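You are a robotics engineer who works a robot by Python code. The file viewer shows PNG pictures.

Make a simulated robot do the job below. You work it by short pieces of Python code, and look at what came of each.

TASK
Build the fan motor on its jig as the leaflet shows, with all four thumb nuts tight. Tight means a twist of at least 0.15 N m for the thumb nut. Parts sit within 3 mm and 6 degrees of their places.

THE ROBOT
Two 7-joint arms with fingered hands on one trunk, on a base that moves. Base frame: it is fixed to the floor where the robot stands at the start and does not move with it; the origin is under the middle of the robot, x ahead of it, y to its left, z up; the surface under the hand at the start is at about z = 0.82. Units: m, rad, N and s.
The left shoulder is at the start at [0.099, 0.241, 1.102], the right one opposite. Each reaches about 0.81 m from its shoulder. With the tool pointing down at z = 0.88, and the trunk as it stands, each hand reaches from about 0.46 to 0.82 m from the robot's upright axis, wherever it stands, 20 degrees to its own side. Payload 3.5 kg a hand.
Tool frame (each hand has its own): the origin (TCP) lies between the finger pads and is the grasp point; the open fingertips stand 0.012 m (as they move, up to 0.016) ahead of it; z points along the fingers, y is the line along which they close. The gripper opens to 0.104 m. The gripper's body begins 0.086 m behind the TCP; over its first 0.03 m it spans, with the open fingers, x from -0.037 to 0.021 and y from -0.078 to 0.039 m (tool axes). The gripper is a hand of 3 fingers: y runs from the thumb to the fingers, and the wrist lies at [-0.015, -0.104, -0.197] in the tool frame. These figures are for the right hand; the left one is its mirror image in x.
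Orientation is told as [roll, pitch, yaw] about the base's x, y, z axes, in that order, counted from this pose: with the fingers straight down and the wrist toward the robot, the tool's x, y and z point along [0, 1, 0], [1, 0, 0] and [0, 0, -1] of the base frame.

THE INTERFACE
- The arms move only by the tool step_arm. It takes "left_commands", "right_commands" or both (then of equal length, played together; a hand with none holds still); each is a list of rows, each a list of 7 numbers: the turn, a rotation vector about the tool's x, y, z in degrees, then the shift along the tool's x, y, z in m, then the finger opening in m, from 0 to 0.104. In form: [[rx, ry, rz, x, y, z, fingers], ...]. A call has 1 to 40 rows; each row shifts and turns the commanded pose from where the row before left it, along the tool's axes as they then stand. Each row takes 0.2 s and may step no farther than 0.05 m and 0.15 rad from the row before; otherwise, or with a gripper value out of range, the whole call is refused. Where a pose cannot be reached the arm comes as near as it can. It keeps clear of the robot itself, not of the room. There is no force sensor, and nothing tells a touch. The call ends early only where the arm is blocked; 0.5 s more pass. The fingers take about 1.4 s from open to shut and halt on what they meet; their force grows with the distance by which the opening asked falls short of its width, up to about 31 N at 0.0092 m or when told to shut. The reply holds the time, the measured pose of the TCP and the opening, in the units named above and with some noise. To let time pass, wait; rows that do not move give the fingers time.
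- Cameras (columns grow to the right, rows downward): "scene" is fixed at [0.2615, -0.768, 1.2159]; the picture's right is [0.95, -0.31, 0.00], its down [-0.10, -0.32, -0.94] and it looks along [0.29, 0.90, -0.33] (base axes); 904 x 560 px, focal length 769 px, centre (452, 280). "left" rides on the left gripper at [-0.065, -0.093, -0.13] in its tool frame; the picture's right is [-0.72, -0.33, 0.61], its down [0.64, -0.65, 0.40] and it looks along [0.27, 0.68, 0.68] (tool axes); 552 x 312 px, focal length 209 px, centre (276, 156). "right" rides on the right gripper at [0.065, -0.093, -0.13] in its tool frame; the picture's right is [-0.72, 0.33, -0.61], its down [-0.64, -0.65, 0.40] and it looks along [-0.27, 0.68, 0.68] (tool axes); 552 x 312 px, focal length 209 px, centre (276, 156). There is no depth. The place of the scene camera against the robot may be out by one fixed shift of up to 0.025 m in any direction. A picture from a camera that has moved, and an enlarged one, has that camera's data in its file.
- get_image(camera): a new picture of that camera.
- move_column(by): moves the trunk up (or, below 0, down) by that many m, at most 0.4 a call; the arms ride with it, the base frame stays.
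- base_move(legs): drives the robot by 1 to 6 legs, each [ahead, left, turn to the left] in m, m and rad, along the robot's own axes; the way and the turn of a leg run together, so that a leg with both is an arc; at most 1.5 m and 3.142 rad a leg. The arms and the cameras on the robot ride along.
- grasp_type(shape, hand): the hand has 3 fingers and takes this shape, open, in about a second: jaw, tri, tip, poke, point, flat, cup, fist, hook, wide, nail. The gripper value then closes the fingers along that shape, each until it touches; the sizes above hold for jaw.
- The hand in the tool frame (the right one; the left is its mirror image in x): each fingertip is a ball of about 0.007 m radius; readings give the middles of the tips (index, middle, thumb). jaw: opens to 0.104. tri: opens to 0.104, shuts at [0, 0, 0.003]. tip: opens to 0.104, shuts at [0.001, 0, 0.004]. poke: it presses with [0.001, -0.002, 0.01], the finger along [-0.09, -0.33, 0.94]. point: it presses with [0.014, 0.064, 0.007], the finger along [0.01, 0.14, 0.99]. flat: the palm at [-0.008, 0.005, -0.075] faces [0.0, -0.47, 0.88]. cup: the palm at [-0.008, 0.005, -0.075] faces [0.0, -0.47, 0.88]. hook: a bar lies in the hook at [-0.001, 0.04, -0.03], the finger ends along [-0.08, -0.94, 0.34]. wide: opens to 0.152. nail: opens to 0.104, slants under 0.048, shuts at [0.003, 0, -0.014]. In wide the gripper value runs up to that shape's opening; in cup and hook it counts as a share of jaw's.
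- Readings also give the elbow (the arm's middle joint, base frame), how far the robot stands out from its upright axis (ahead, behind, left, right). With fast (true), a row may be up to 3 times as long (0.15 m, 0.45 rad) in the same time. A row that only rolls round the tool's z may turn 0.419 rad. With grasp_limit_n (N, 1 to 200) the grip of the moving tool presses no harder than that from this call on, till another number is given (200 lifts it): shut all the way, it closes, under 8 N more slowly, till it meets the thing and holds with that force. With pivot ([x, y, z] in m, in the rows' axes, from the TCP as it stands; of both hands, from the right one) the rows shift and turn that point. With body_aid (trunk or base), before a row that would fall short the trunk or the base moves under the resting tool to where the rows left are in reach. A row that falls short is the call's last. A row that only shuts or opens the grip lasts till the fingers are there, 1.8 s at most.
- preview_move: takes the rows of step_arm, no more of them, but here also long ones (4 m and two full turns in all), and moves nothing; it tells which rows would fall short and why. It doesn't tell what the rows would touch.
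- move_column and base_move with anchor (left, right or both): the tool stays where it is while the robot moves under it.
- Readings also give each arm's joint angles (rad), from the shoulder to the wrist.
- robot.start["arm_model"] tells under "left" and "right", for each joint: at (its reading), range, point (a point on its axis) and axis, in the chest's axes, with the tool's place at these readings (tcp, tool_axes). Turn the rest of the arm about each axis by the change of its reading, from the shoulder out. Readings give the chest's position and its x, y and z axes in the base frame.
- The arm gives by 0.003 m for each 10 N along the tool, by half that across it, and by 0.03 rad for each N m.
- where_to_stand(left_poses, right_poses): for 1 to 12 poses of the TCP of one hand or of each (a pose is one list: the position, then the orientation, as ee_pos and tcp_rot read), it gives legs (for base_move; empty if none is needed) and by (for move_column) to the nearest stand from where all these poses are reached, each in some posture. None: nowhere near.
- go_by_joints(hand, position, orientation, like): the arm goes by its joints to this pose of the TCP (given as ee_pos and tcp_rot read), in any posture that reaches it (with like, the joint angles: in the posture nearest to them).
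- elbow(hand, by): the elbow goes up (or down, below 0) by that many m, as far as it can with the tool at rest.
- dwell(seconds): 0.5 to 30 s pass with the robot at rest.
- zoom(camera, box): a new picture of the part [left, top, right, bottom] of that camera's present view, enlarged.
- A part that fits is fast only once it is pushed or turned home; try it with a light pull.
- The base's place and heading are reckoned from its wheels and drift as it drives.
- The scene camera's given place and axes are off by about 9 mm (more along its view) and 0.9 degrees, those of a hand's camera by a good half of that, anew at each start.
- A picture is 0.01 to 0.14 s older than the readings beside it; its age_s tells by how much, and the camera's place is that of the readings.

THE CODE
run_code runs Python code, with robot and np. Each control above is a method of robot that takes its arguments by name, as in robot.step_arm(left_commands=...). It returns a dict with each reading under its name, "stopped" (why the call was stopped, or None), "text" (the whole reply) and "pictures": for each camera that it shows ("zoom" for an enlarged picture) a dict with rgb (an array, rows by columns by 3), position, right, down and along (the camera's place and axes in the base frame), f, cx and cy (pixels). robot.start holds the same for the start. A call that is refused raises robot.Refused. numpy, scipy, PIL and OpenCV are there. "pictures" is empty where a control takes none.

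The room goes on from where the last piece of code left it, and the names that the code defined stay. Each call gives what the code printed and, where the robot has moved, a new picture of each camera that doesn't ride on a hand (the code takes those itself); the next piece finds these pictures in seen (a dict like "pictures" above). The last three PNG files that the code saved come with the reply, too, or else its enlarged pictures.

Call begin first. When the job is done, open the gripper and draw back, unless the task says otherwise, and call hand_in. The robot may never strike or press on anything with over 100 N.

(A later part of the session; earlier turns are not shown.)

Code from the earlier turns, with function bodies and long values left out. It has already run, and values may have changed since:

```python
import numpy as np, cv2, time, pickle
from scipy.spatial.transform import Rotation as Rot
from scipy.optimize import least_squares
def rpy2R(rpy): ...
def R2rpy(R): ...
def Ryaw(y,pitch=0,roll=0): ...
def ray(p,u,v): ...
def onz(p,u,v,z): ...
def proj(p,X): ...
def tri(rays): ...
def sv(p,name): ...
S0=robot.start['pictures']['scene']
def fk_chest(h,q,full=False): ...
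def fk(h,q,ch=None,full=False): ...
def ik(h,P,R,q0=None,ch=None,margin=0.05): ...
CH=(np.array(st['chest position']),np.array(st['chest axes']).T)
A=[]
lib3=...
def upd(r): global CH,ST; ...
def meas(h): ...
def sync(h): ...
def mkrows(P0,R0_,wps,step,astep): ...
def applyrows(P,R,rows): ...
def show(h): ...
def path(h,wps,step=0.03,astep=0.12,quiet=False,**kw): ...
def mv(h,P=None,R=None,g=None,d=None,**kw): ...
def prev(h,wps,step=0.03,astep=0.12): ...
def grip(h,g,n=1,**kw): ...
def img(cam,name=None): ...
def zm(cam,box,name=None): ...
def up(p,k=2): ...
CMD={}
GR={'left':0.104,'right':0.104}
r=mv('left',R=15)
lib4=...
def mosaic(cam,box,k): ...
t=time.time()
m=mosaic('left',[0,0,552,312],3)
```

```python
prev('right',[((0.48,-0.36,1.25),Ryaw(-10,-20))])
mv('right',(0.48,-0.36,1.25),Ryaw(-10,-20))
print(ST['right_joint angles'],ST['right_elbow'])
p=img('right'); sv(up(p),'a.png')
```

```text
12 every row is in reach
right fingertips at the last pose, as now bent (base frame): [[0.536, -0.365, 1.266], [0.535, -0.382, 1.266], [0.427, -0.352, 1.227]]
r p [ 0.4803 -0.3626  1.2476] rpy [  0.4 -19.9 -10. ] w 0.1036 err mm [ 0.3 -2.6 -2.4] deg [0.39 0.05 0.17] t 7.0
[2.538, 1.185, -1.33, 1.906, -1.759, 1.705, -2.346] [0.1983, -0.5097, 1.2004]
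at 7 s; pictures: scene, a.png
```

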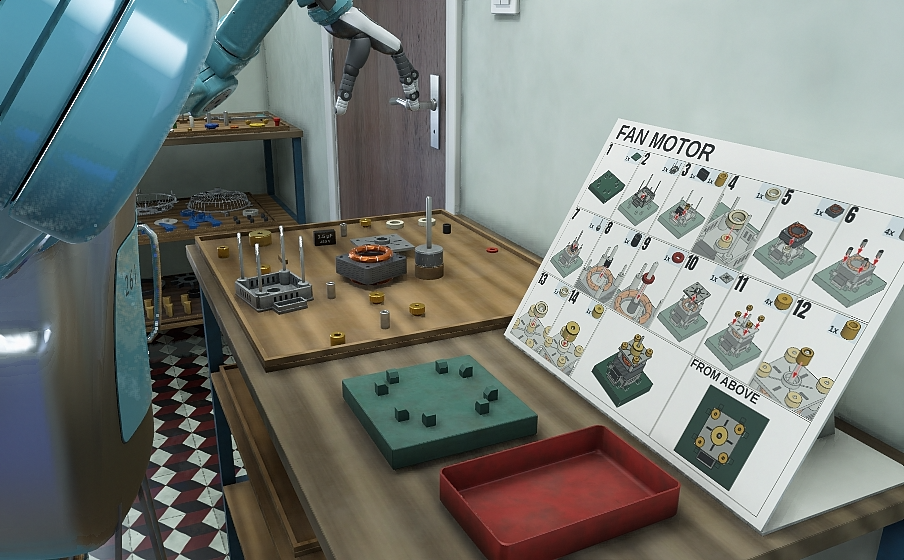

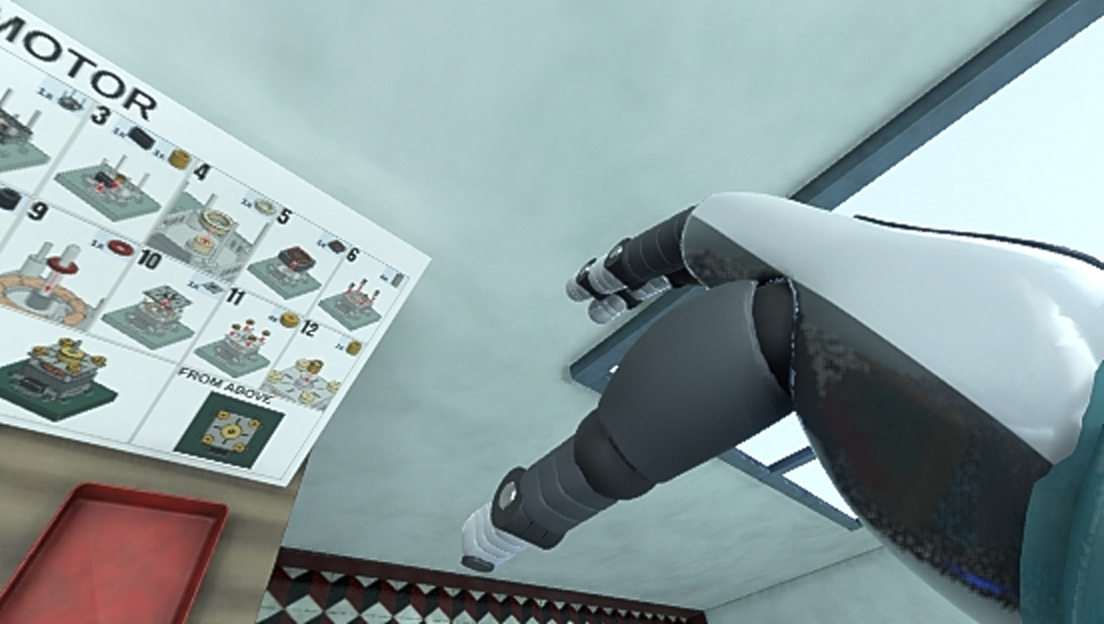

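```python
V=[]
def settle(h='left',t=0.6):
    upd(robot.dwell(seconds=t))
def view(h='left',box=[184,0,552,312],k=3):
    settle(h); m=mosaic(h,box,k); V.append(m); return m
m=view()
for P,R in [((0.50,0.55,1.03),Ryaw(35)),((0.42,0.66,1.02),Ryaw(45)),((0.38,0.50,1.03),Ryaw(10))]:
    prev('left',[(P,R)])
mv('left',(0.50,0.55,1.03),Ryaw(35)); sv(view(),'a.png')
mv('left',(0.42,0.66,1.02),Ryaw(45)); sv(view(),'b.png'); print(ST['left_joint angles'],ST['left_elbow'])
```

```text
7 every row is in reach
left fingertips at the last pose, as now bent (base frame): [[0.551, 0.579, 1.026], [0.542, 0.593, 1.025], [0.451, 0.516, 1.027]]
11 every row is in reach
left fingertips at the last pose, as now bent (base frame): [[0.465, 0.697, 1.016], [0.453, 0.71, 1.015], [0.378, 0.618, 1.017]]
7 every row is in reach
left fingertips at the last pose, as now bent (base frame): [[0.438, 0.504, 1.026], [0.436, 0.521, 1.025], [0.321, 0.49, 1.027]]
l p [0.5012 0.5495 1.0301] rpy [ 0.1  0.3 35.2] w 0.1036 err mm [ 1.2 -0.5  0.1] deg [-0.15  0.31  0.18] t 9.4
l p [0.4184 0.6609 1.0202] rpy [-0.1  0.3 45. ] w 0.1036 err mm [-1.6  0.9  0.2] deg [-0.28  0.12 -0.02] t 11.4
[1.466, 1.747, -0.937, 1.613, 1.25, -1.368, 0.658] [0.0746, 0.5402, 1.1275]
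at 12 s; pictures: scene, a.png, b.png
```

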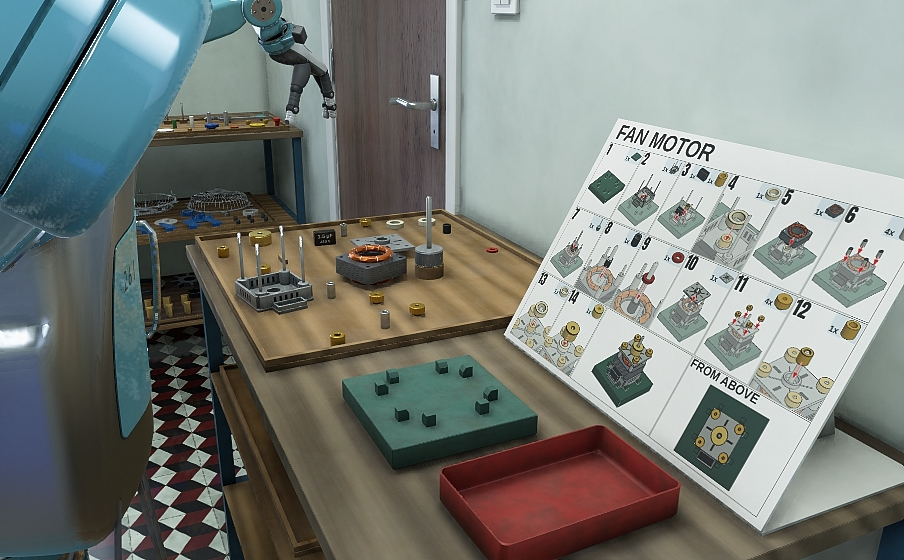

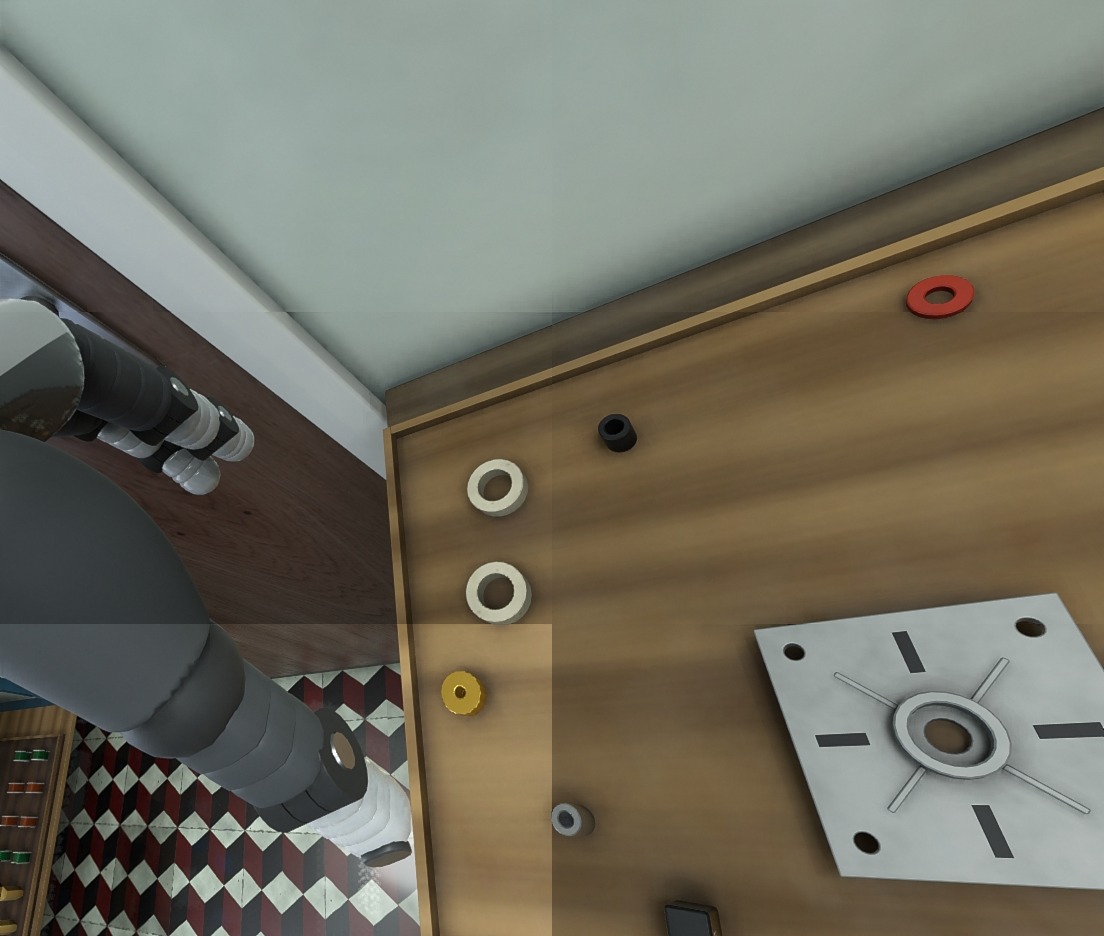

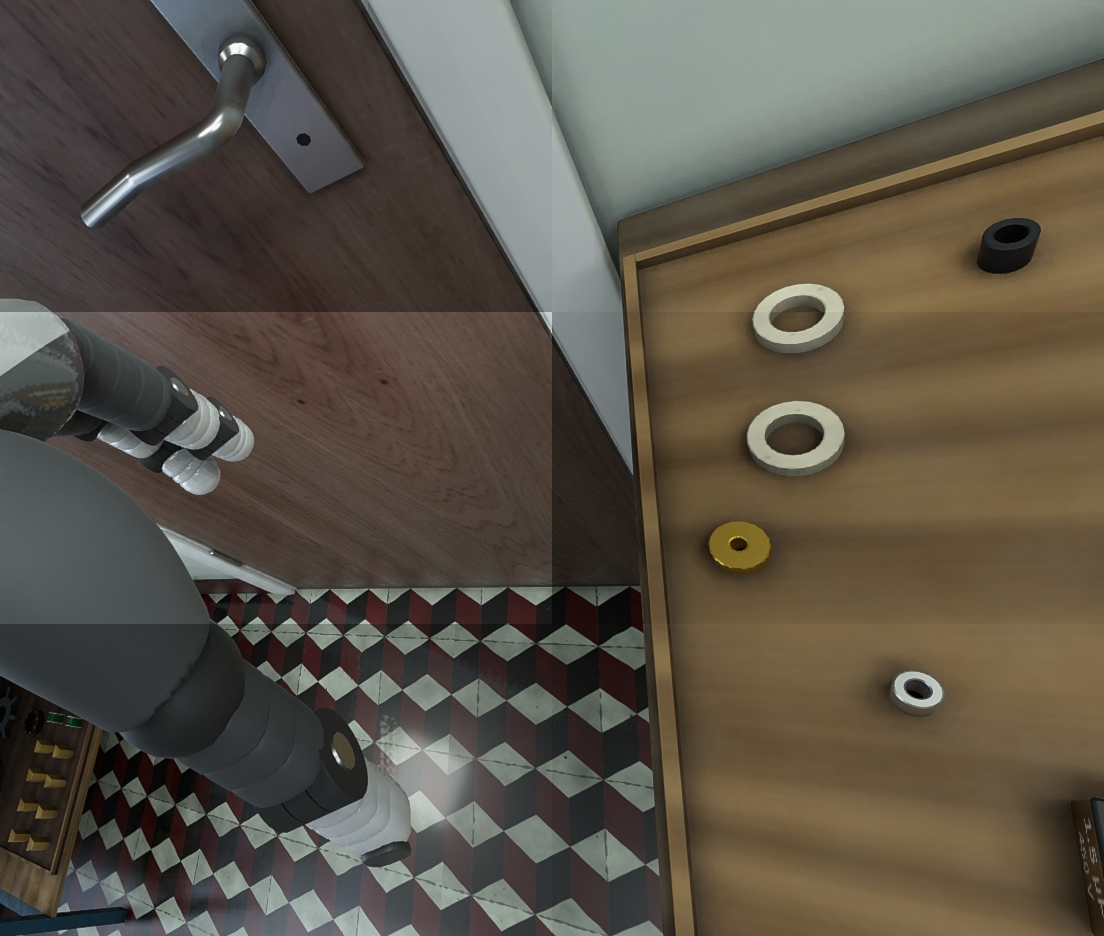

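```python
def tryview(P,R,name=None,h='left'):
    rows,_,_=mkrows(*CMD[h],[(np.array(P,float),R,GR[h])],0.03,0.12)
    t=robot.preview_move(**{h+'_commands':rows})['text']
    if 'every row' not in t: print('NO',P,t.split('\n')[0]); return None
    mv(h,P,R); m=view(h); print(len(V)-1,ST[h+'_joint angles'])
    if name: sv(m,name)
    return m
tryview((0.30,0.68,1.02),Ryaw(10,15),'a.png')
tryview((0.33,0.58,1.03),Ryaw(-35,10),'b.png')
tryview((0.33,0.40,1.03),Ryaw(-60,10),'c.png')
```

```text
l p [0.2977 0.6816 1.0185] rpy [-0.3 14.8  9.7] w 0.1036 err mm [-2.3  1.6 -1.5] deg [-0.3  -0.21 -0.17] t 13.5
3 [1.492, 1.892, -0.962, 1.34, 1.721, -1.546, -0.325]
l p [0.3289 0.5806 1.0261] rpy [  0.3  10.1 -35. ] w 0.1036 err mm [-1.1  0.6 -3.9] deg [ 0.28 -0.09 -0.  ] t 16.0
4 [1.578, 1.859, -0.984, 1.562, 1.986, -1.632, -0.796]
l p [0.3297 0.3987 1.0301] rpy [  0.2  10.1 -60. ] w 0.1036 err mm [-0.3 -1.3  0.1] deg [ 0.21 -0.08 -0.02] t 18.1
5 [1.609, 1.772, -0.904, 2.101, 2.143, -1.578, -0.59]
at 19 s; pictures: scene, a.png, b.png, c.png
```

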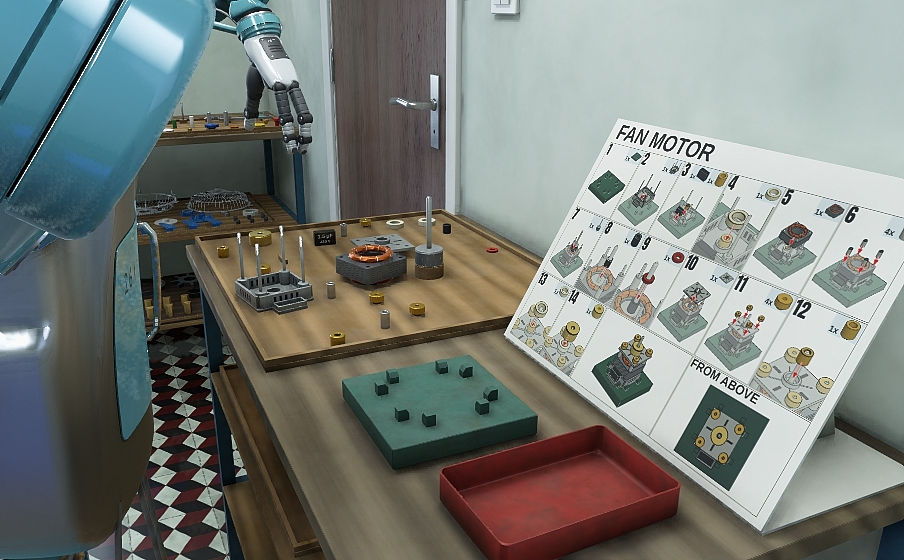

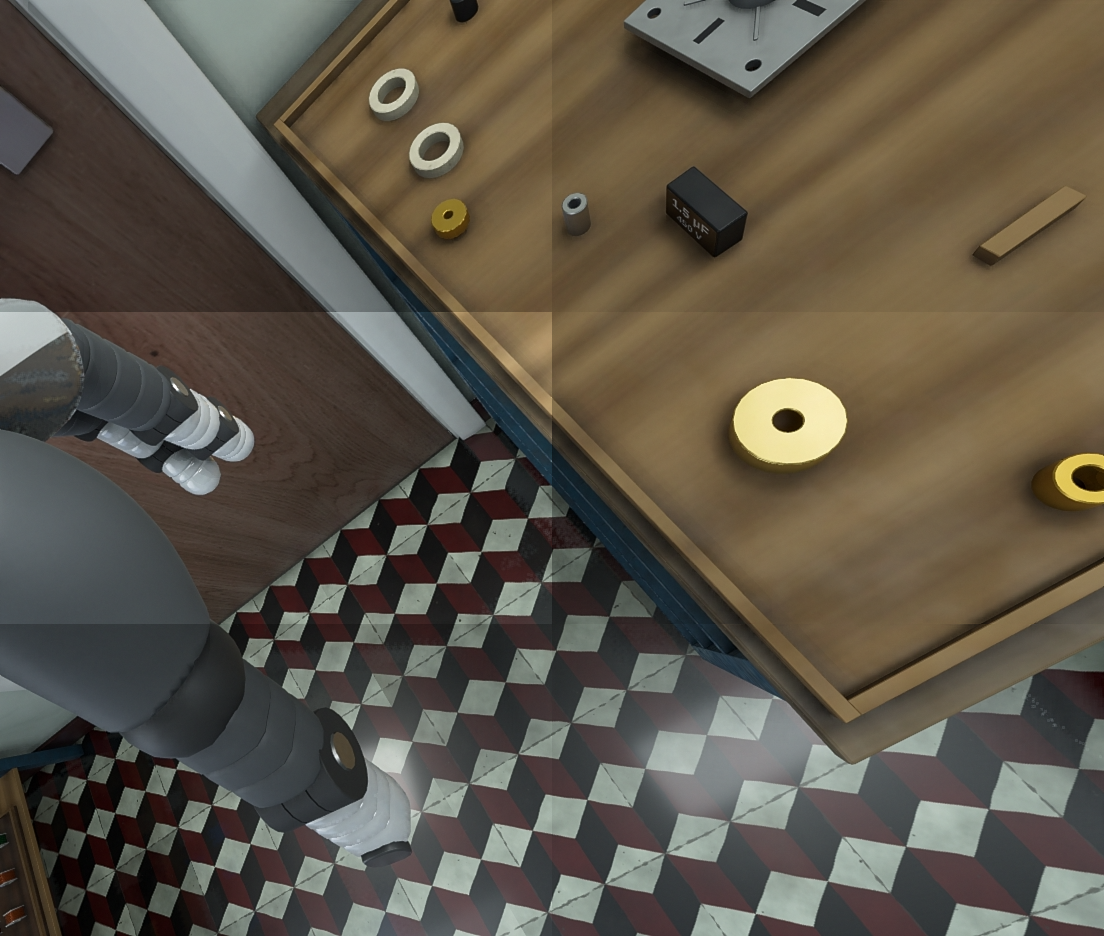

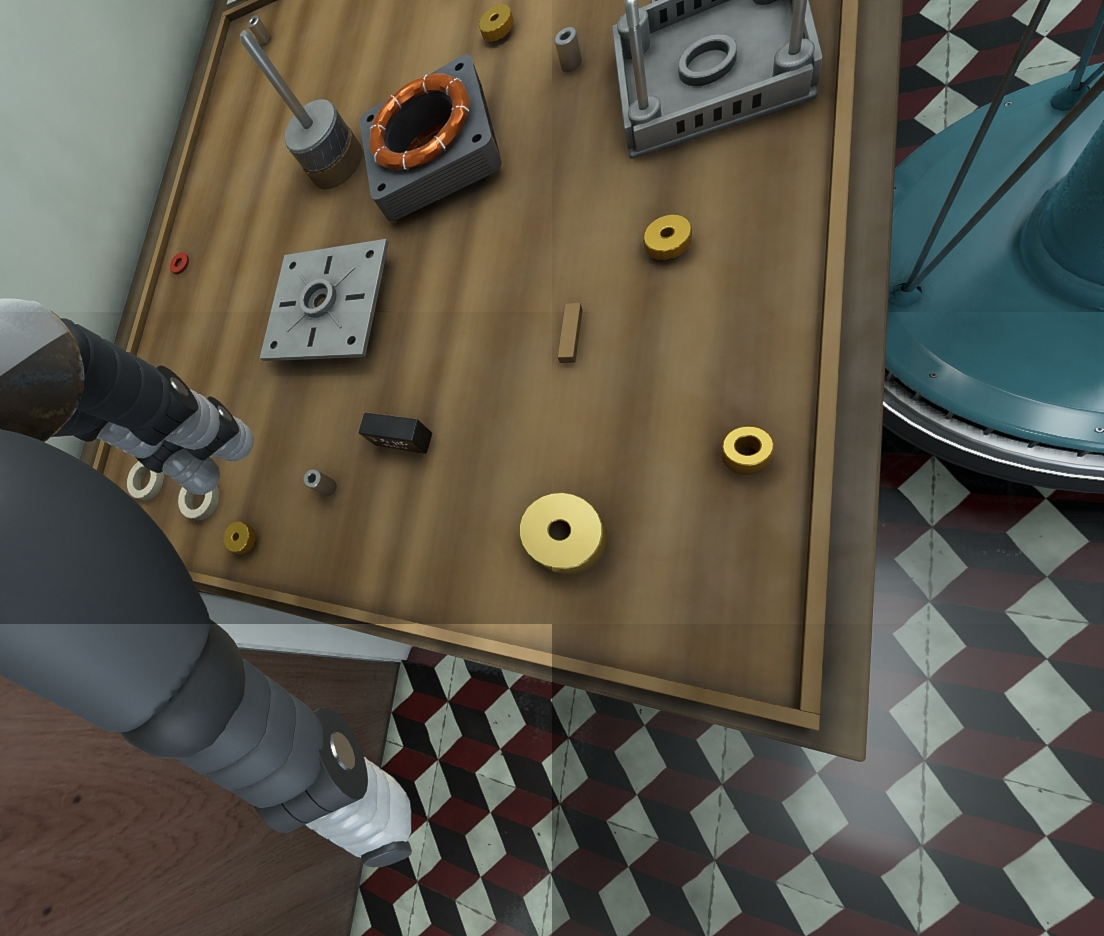

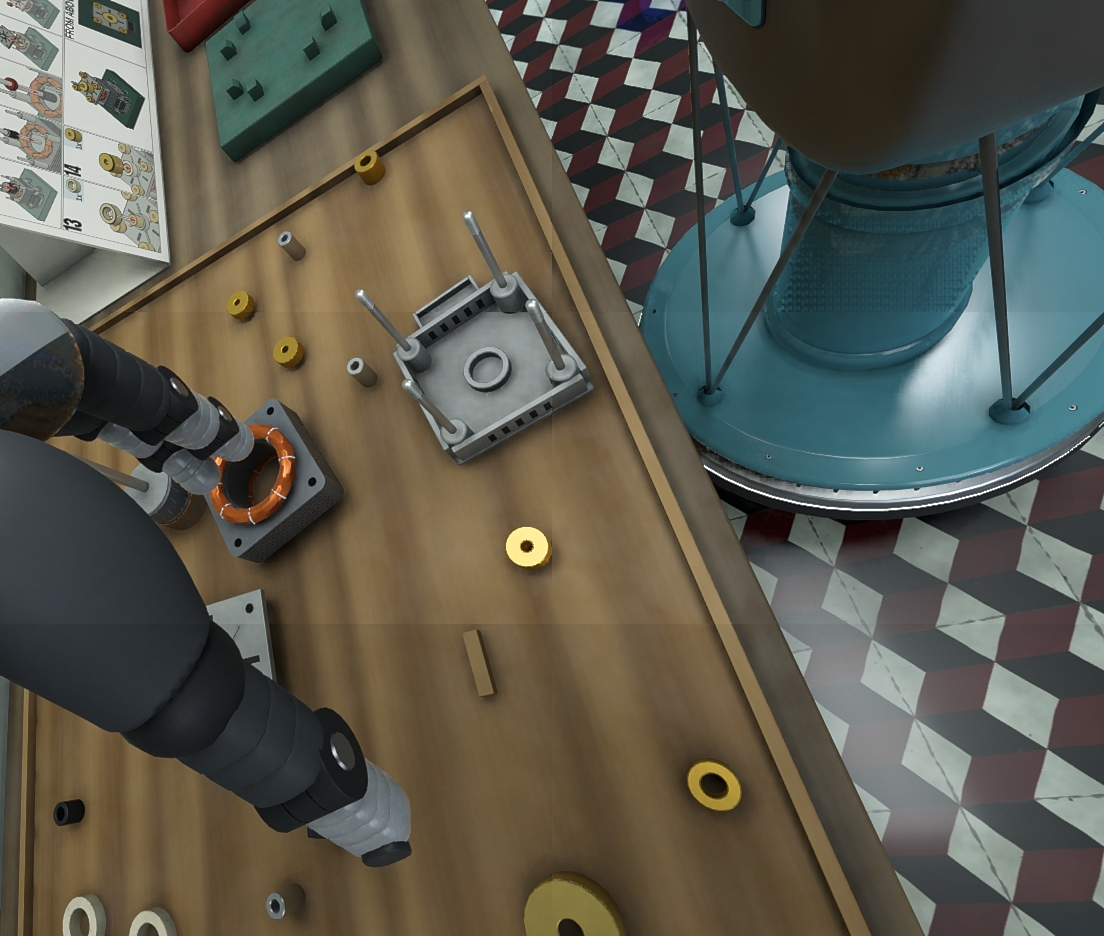

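```python
tryview((0.42,0.25,1.03),Ryaw(-60,15),'a.png')
tryview((0.46,0.08,1.02),Ryaw(-35,15),'b.png')
tryview((0.48,-0.04,0.98),Ryaw(-20,0),'c.png')
```

```text
l p [0.4211 0.2519 1.0292] rpy [ -0.1  15.  -59.8] w 0.1036 err mm [ 1.1  1.9 -0.8] deg [-0.02  0.05  0.26] t 20.4
6 [1.703, 1.08, -0.935, 2.068, 1.82, -1.689, -0.005]
l p [0.4614 0.0799 1.0207] rpy [  0.1  15.  -35.1] w 0.1036 err mm [ 1.4 -0.1  0.7] deg [ 0.02 -0.07 -0.14] t 22.6
7 [1.841, 0.534, -1.155, 1.941, 1.492, -1.693, 0.768]
l p [ 0.4803 -0.0365  0.9801] rpy [  0.    0.1 -20.1] w 0.1036 err mm [0.3 3.5 0.1] deg [ 0.04  0.11 -0.11] t 24.6
8 [1.819, 0.241, -1.333, 1.944, 1.052, -1.623, 1.281]
at 25 s; pictures: scene, a.png, b.png, c.png
```

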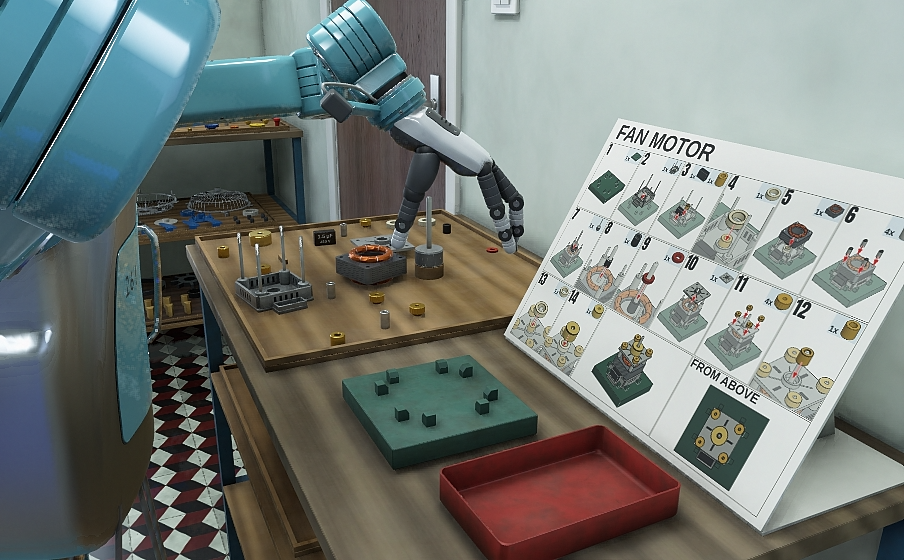

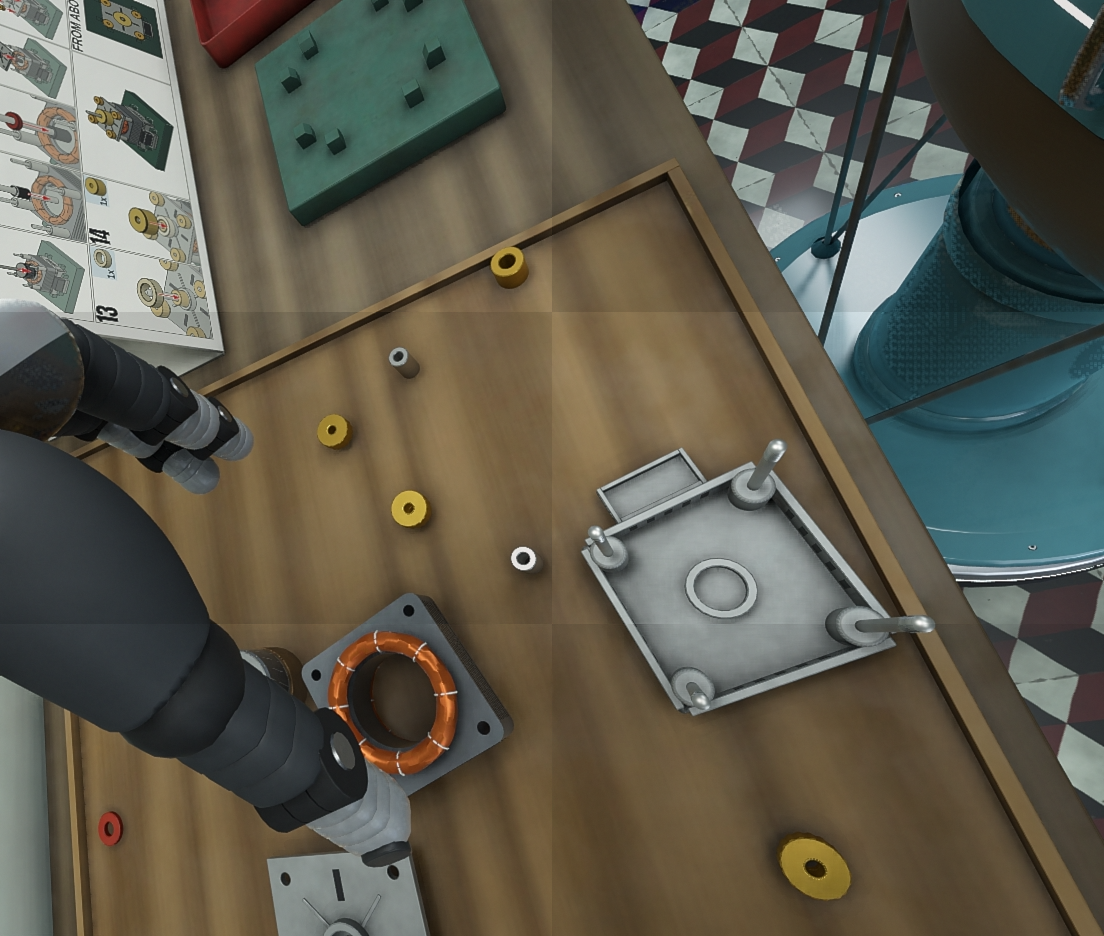

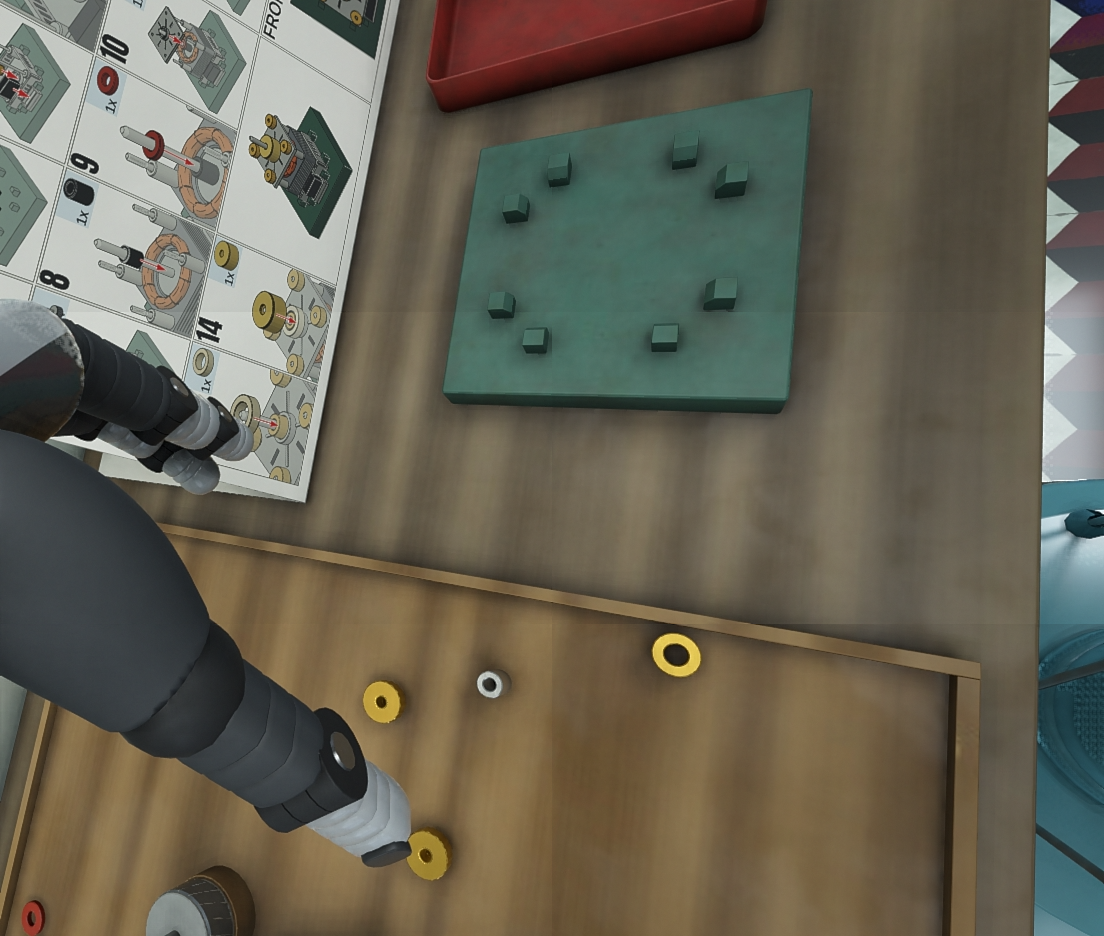

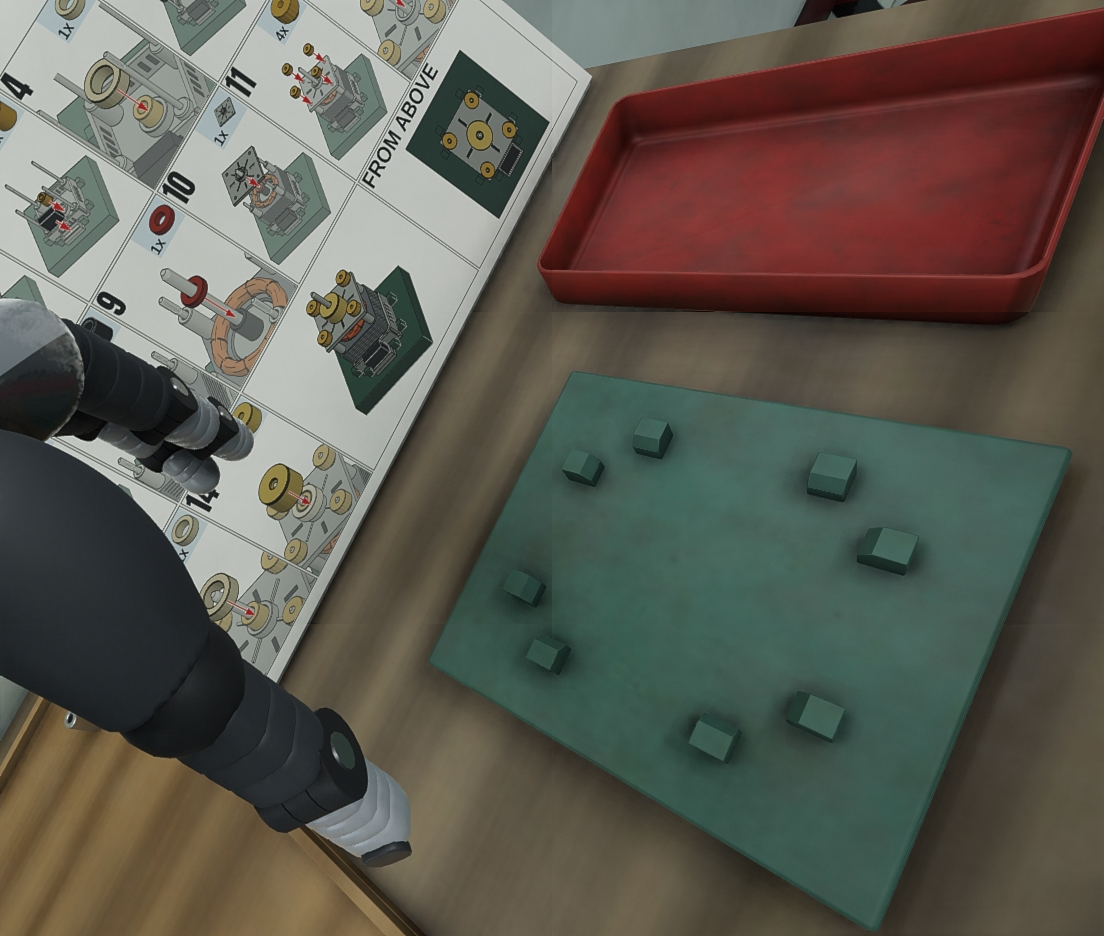

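```python
OB={0:dict(sp4=(770,239),red=(422,449),blk=(285,563),pA=(462,638),pB=(376,687),pC=(416,794),pD=(516,746),sA=(674,628),sB=(583,726),sC=(714,849),sD=(826,735),nA=(1002,698),sp1=(1009,900),sp3=(283,845),rot=(564,480)),
1:dict(red=(940,295),blk=(614,425),f2=(496,485),f1=(496,591),nD=(459,692),sp3=(565,819),pA=(1030,627),pB=(794,651),pC=(866,842)),
2:dict(blk=(1011,233),f2=(798,314),f1=(795,434),nD=(738,543),sp3=(917,688)),
3:dict(f2=(393,91),f1=(435,146),nD=(448,214),sp3=(574,202),cap=(788,419),b1=(1087,477),pB=(654,13),pC=(752,65)),
4:dict(red=(179,262),nD=(235,537),sp3=(312,478),cap=(559,529),b1=(748,445),nC=(667,232),sp1=(566,35),pA=(292,265),pB=(273,343),pC=(354,341),pD=(375,251),sA=(370,117),sB=(381,187),sC=(477,139),sD=(460,67),rot=(244,35),sp4=(254,21),nA=(493,16)),
5:dict(b2=(367,158),sp2=(284,239),nB=(237,302),nA=(284,348),sp1=(354,367),nC=(527,546),b1=(714,785),sp3=(276,905),sD=(271,411),sC=(312,482),sB=(237,542),pD=(249,608),blk=(60,813),st1=(467,214),st2=(359,292),st3=(406,383),st4=(531,303)),
6:dict(b2=(506,261),sp2=(398,357),nB=(332,430),nA=(409,508),sp1=(523,558),nC=(815,867),sD=(408,610),sA=(315,675),sC=(483,728),red=(109,828),pA=(285,879),pD=(393,872),st1=(779,446),st2=(595,532),st3=(702,704),st4=(928,624)),
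7:dict(b2=(676,654),sp2=(489,684),nB=(382,701),nA=(426,855),red=(32,917),j1=(788,400),j2=(444,392),j3=(481,150),j4=(811,89)),
8:dict(j2=(431,661),j3=(575,372),j4=(1071,449),j1=(877,930))}
def camfix(p,c):
    M=np.array([p['right'],p['down'],p['along']],float).T
    U,_,Vt=np.linalg.svd(M); M=U@Vt
    q=dict(p); q['position']=np.array(p['position'])+M@c[:3]
    M2=M@Rot.from_rotvec(c[3:6]).as_matrix()
    q['right'],q['down'],q['along']=M2.T
    if len(c)>6: q['f']=p['f']*(1+c[6])
    return q
names=sorted({n for o in OB.values() for n in o})
X0={n:tri([ray(V[i],*OB[i][n]) for i in OB if n in OB[i]])[0] for n in names}
def res(x):
    c=x[:7]; X=x[7:].reshape(-1,3); out=[]
    for i in OB:
        q=camfix(V[i],c)
        for n,uv in OB[i].items(): out+=list(proj(q,X[names.index(n)])-uv)
    return np.array(out)
x0=np.r_[np.zeros(7),np.concatenate([X0[n] for n in names])]
print('before',np.sqrt(np.mean(res(x0)**2)))
s=least_squares(res,x0,loss='soft_l1'); print(np.sqrt(np.mean(res(s.x)**2)),s.x[:7])
J=s.jac; print(np.sqrt(np.diag(np.linalg.inv(J.T@J)))[:7]*0.7)
PT={n:s.x[7:].reshape(-1,3)[k] for k,n in enumerate(names)}
for n in names: print(n,PT[n])
rr=res(s.x).reshape(-1,2);k=0
for i in OB:
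    n=len(OB[i]); print(i,rr[k:k+n].mean(0),np.abs(rr[k:k+n]).max()); k+=n
CAL={'left':s.x[:7]}
```

```text
before 2.60816604891347
1.4091269903222412 [ 0.0093  0.0033  0.0015  0.0045 -0.0068  0.0072  0.0078]
[0.0007 0.0006 0.0009 0.001  0.0014 0.0006 0.0022]
b1 [0.245  0.4619 0.8342]
b2 [0.3668 0.0656 0.8402]
blk [0.6328 0.4978 0.8392]
cap [0.3089 0.5174 0.8335]
f1 [0.5534 0.5617 0.8302]
f2 [0.6145 0.562  0.8296]
j1 [ 0.3521 -0.0529  0.8322]
j2 [ 0.5008 -0.0314  0.8348]
j3 [ 0.5229 -0.1795  0.8343]
j4 [ 0.3743 -0.2011  0.8338]
nA [0.4417 0.1942 0.8379]
nB [0.484  0.1377 0.8368]
nC [0.3017 0.3561 0.8352]
nD [0.5012 0.5785 0.8349]
pA [0.5322 0.3832 0.8409]
pB [0.5225 0.4447 0.8413]
pC [0.4609 0.4353 0.8408]
pD [0.4688 0.3725 0.8435]
red [0.6758 0.3738 0.826 ]
rot [0.541  0.2852 0.9445]
sA [0.4958 0.2798 0.8591]
sB [0.4671 0.3343 0.8576]
sC [0.4121 0.3054 0.8567]
sD [0.4413 0.2503 0.8566]
sp1 [0.3847 0.2298 0.8452]
sp2 [0.4345 0.107  0.8453]
sp3 [0.4522 0.5275 0.8437]
sp4 [0.6755 0.1455 0.8458]
st1 [0.2888 0.2124 0.9146]
st2 [0.3475 0.2325 0.9146]
st3 [0.3269 0.2917 0.9156]
st4 [0.268  0.2711 0.9153]
0 [-0.1055 -0.3963] 1.7573174617784844
1 [2.5124 1.2354] 5.081268237774566
2 [-1.7765 -0.3261] 2.4080269805251646
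3 [ 0.0793 -0.0906] 1.9822222193274683
4 [-0.3104  0.7984] 5.016279353938671
5 [-0.8764  0.2295] 3.87184061604745
6 [ 1.3439 -0.3042] 5.067288283597236
7 [-1.5903 -0.1551] 4.553510104053316
8 [0.0358 0.0075] 0.36296751983798003
at 25 s; pictures: none, as the robot has not moved
```

```python
def projd(q,X,k1,dc=(0,0)):
    d=np.asarray(X)-q['position']; z=d@q['along']; x=d@q['right']/z; y=d@q['down']/z
    s=1+k1*(x*x+y*y)
    return np.array([q['cx']+dc[0]+q['f']*x*s,q['cy']+dc[1]+q['f']*y*s])
def run(usef,usek,usec,pv):
    nv=len(OB)
    def res(x):
        c=x[:7].copy(); c[6]*=usef; k1=x[7]*usek; dc=x[8:10]*usec; W=x[10:10+6*nv].reshape(-1,6); X=x[10+6*nv:].reshape(-1,3); out=[]
        for i in OB:
            q=camfix(V[i],c); 
            if pv: q=camfix(q,W[i])
            for n,uv in OB[i].items(): out+=list(projd(q,X[names.index(n)],k1,dc)-uv)
        return np.r_[out,(W[:,:3]/0.001*0.6).ravel(),(W[:,3:]/0.002*0.6).ravel(),x[6:10]*1e-3]
    x0=np.r_[CAL['left'],np.zeros(3+6*nv),np.concatenate([PT[n] for n in names])]
    s=least_squares(res,x0); no=2*sum(len(o) for o in OB.values())
    print(usef,usek,usec,pv,'rms',np.sqrt(np.mean(s.fun[:no]**2)).round(2),s.x[:10])
    if pv: print(s.x[10:10+6*nv].reshape(-1,6)*1000)
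    return s
run(0,0,0,0);run(1,1,0,0);run(1,1,1,0);s=run(0,0,0,1);s=run(1,1,0,1)
```

```text
0 0 0 0 rms 1.36 [ 0.0082  0.003   0.0031  0.0037 -0.0058  0.0072 -0.      0.      0.     -0.    ]
1 1 0 0 rms 1.34 [ 0.0089  0.003   0.0023  0.0046 -0.0075  0.0074  0.0031 -0.0022 -0.     -0.    ]
1 1 1 0 rms 1.32 [ 0.0084  0.0029 -0.0032  0.0099 -0.0199  0.0069  0.0178 -0.0024 -9.2614 -5.1743]
0 0 0 1 rms 0.53 [ 0.0053  0.0027  0.0035  0.003   0.0033  0.0086 -0.     -0.      0.     -0.    ]
[[ 0.4655 -0.0139  1.1525  0.5359 -0.4103  0.2554]
 [ 0.9083  0.6115 -0.4369 -0.767   1.3578 -1.0081]
 [-0.3084 -0.027   0.3872 -0.9481 -1.0952 -0.5925]
 [-0.0382  0.038  -0.3824  0.3184  0.1219 -0.5944]
 [-0.95    0.4844 -0.0224  0.8532 -0.6001  1.489 ]
 [-0.7514 -0.938  -0.6593 -2.0094 -0.273   0.636 ]
 [ 1.442   0.0635 -0.237   1.1897  0.0387 -0.0973]
 [-0.7355  0.0141  0.6315  0.1798  0.6376  0.2598]
 [-0.0322 -0.2326 -0.4332  0.6475  0.2228 -0.3478]]
1 1 0 1 rms 0.53 [0.0053 0.0027 0.0031 0.0029 0.0036 0.0087 0.0013 0.0008 0.     0.    ]
[[ 0.4355  0.0015  1.1648  0.4461 -0.2747  0.286 ]
 [ 0.9453  0.6303 -0.4148 -0.7255  1.4241 -0.9392]
 [-0.2699 -0.0345  0.4047 -0.8777 -1.0187 -0.4597]
 [-0.0772  0.0333 -0.4475  0.4595  0.1423 -0.5492]
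 [-0.9872  0.4914 -0.0561  1.0106 -0.6212  1.5158]
 [-0.7567 -0.9601 -0.6913 -2.029  -0.3452  0.5718]
 [ 1.4587  0.0242 -0.2044  1.0761 -0.0015 -0.1618]
 [-0.7208  0.0205  0.6313  0.1158  0.5304  0.1635]
 [-0.0278 -0.2067 -0.3865  0.5241  0.1646 -0.4272]]
at 25 s; pictures: none, as the robot has not moved
```

```python
SO=[]
def add(x0,y0,k,d):
    for n,(u,v) in d.items(): SO.append((n,np.array([x0+(u+.5)/k,y0+(v+.5)/k])))
add(190.25,215,5.3333,dict(st4=(260,96),st1=(357,154),st3=(486,59),st2=(590,114),b1=(175,174),cap=(372,97),nC=(390,274),sp1=(750,365),sp3=(818,49)))
add(304.29,195,5.6,dict(sp3=(220,162),nD=(343,139),f1=(508,153),f2=(687,139),blk=(798,166),rot=(698,9),pC=(300,253),pB=(496,228),pA=(575,284),sC=(207,347),sD=(356,401),sA=(539,349),sp1=(149,494),nA=(406,553)))
add(310,268.54,6.027,dict(sp1=(126,88),nA=(402,153),nB=(646,222),sp2=(451,261),b2=(167,398)))
add(323.93,330,3.7333,dict(j1=(68,186),j2=(541,93),j3=(798,319),j4=(257,450)))
nv=len(OB)
def res(x):
    c=x[:6]; cs=x[6:12]; W=x[12:12+6*nv].reshape(-1,6); X=x[12+6*nv:].reshape(-1,3); out=[]
    for i in OB:
        q=camfix(camfix(V[i],c),W[i])
        for n,uv in OB[i].items(): out+=list(proj(q,X[names.index(n)])-uv-0.5)
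    q=camfix(S0,cs)
    for n,uv in SO: out+=list((proj(q,X[names.index(n)])-uv)*2.5)
    ix=names.index
    lev=[]
    for g in [['sp1','sp2','sp3','sp4'],['nA','nB','nC','nD'],['b1','b2'],['f1','f2'],['j1','j2','j3','j4'],['st1','st2','st3','st4']]:
        z=X[[ix(n) for n in g],2]; lev+=list((z-z.mean())/0.0005*0.6)
    return np.r_[out,(W[:,:3]/0.001*0.6).ravel(),(W[:,3:]/0.002*0.6).ravel(),lev]
x0=np.r_[CAL['left'][:6],np.zeros(6+6*nv),np.concatenate([PT[n] for n in names])]
s=least_squares(res,x0,loss='soft_l1'); no=2*sum(len(o) for o in OB.values())
print(np.sqrt(np.mean(s.fun[:no]**2)),np.sqrt(np.mean(s.fun[no:no+2*len(SO)]**2)),s.x[:12])
print(np.sqrt(np.diag(np.linalg.inv(s.jac.T@s.jac)))[:12]*0.6)
print(s.x[12:12+6*nv].reshape(-1,6)*1000)
PT={n:s.x[12+6*nv:].reshape(-1,3)[k] for k,n in enumerate(names)}
for n in names: print(n,PT[n])
CAL={'left':s.x[:6],'scene':s.x[6:12]}
print(camfix(S0,CAL['scene'])['position'])
```

```text
0.6081125329691824 0.35679979672599177 [ 0.0041  0.0015  0.0011  0.0041  0.0023  0.0096 -0.0095  0.0063 -0.0143 -0.0055 -0.0096 -0.0094]
[0.0026 0.0021 0.0043 0.0016 0.0018 0.002  0.0028 0.0049 0.0034 0.0011 0.0021 0.0017]
[[ 0.5095 -0.3167  1.0346  0.3067 -0.0224  0.2682]
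 [ 1.0334  0.5961 -0.381  -0.7064  1.1724 -1.3233]
 [-0.3419 -0.118   0.3533 -0.5487 -1.1292 -0.4206]
 [-0.2276  0.2308 -0.6664 -0.2886  0.2023 -0.4863]
 [-0.3429  0.4201  0.5094  0.122  -1.4581  1.236 ]
 [-0.3953 -0.1306 -0.6299 -0.839  -0.7277  1.7165]
 [ 1.1166 -0.3663  0.1589 -0.1708  1.4837  0.0595]
 [-0.267  -0.1102  0.4943  0.792   0.3997 -1.0256]
 [-0.838  -0.1715 -0.8601  1.4197  0.0782  0.0968]]
b1 [0.2451 0.4627 0.8421]
b2 [0.3668 0.065  0.8424]
blk [0.633 0.497 0.842]
cap [0.3072 0.5192 0.8457]
f1 [0.552  0.5607 0.835 ]
f2 [0.6128 0.5607 0.8348]
j1 [ 0.3525 -0.0518  0.8415]
j2 [ 0.4998 -0.0313  0.8415]
j3 [ 0.5211 -0.1787  0.8411]
j4 [ 0.3736 -0.1995  0.8413]
nA [0.4411 0.1935 0.8399]
nB [0.4833 0.1368 0.8394]
nC [0.3011 0.3566 0.8394]
nD [0.5001 0.5779 0.8396]
pA [0.5305 0.3817 0.8455]
pB [0.5214 0.443  0.8457]
pC [0.4599 0.4341 0.8453]
pD [0.4685 0.3722 0.8466]
red [0.6744 0.3712 0.8296]
rot [0.541 0.285 0.948]
sA [0.4955 0.2792 0.8611]
sB [0.4668 0.3341 0.8611]
sC [0.4117 0.3054 0.8604]
sD [0.4406 0.2502 0.8604]
sp1 [0.384  0.2298 0.8483]
sp2 [0.4336 0.1061 0.848 ]
sp3 [0.4515 0.5274 0.8483]
sp4 [0.675  0.1432 0.8479]
st1 [0.2884 0.2122 0.9188]
st2 [0.3471 0.2321 0.9185]
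st3 [0.3269 0.2912 0.9188]
st4 [0.2678 0.2708 0.9189]
[ 0.2478 -0.7799  1.2147]
at 25 s; pictures: none, as the robot has not moved
```

```python
def cal(p,cam=None):
    cam=cam or p.get('cam')
    return camfix(p,CAL[cam]) if cam in CAL else p
def look(cam,X,k=6,name=None):
    """zoom k around 3D point X, calibrated"""
    W,H=(904,560) if cam=='scene' else (552,312)
    base=cal(S0,'scene') if cam=='scene' else cal(img(cam),cam)
    u,v=proj(base,X); w,h=W/k,H/k
    x0=min(max(u-w/2,0),W-w); y0=min(max(v-h/2,0),H-h)
    p=zm(cam,[x0,y0,x0+w,y0+h]); p['cam']=cam; q=cal(p)
    if cam!='scene': q['tcp']=meas(cam)
    if name: sv(q,name)
    return q
def tips(h='left'):
    P,R=meas(h); return P+np.array(ST[h+'_fingertips'])@R.T
def drawtips(q,h='left'):
    a=np.ascontiguousarray(q['rgb']).astype(np.uint8).copy()
    for X in tips(h):
        u,v=proj(q,X); r=0.007*q['f']/((X-q['position'])@q['along'])
        cv2.circle(a,(int(u*16),int(v*16)),int(r*16),(255,0,0),1,cv2.LINE_AA,4)
    u,v=proj(q,meas(h)[0]); cv2.drawMarker(a,(int(u),int(v)),(255,255,0),cv2.MARKER_CROSS,10,1)
    return a
ims=[];ims2=[]
for shp in ['jaw','tri','tip','nail']:
    upd(robot.grasp_type(shape=shp,hand='left')); grip('left',0.012); settle()
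    print(shp,ST['left_grip_width'],ST['left_fingertips'])
    P=meas('left')[0]
    q=look('scene',P+[0,0,0.02],5); ims.append(drawtips(q)[:,150:750])
    q=look('left',P,4); ims2.append(drawtips(q))
sv(np.vstack([np.hstack(ims[:2]),np.hstack(ims[2:])]),'a.png');sv(np.vstack([np.hstack(ims2[:2]),np.hstack(ims2[2:])]),'b.png')
```

```text
jaw 0.0121 [[-0.0056, 0.0133, 0.0044], [0.0105, 0.0132, 0.0046], [0.0002, -0.0143, 0.003]]
tri 0.0101 [[-0.0093, 0.0129, 0.0043], [0.009, 0.013, 0.0043], [0.0002, -0.0135, 0.0038]]
tip 0.0106 [[-0.0015, 0.0117, 0.0037], [0.0076, -0.004, -0.047], [0.0002, -0.0141, 0.0028]]
nail 0.0124 [[-0.0031, 0.0135, -0.0142], [0.0085, -0.0039, -0.047], [-0.003, -0.0142, -0.0148]]
at 40 s; pictures: scene, a.png, b.png
```

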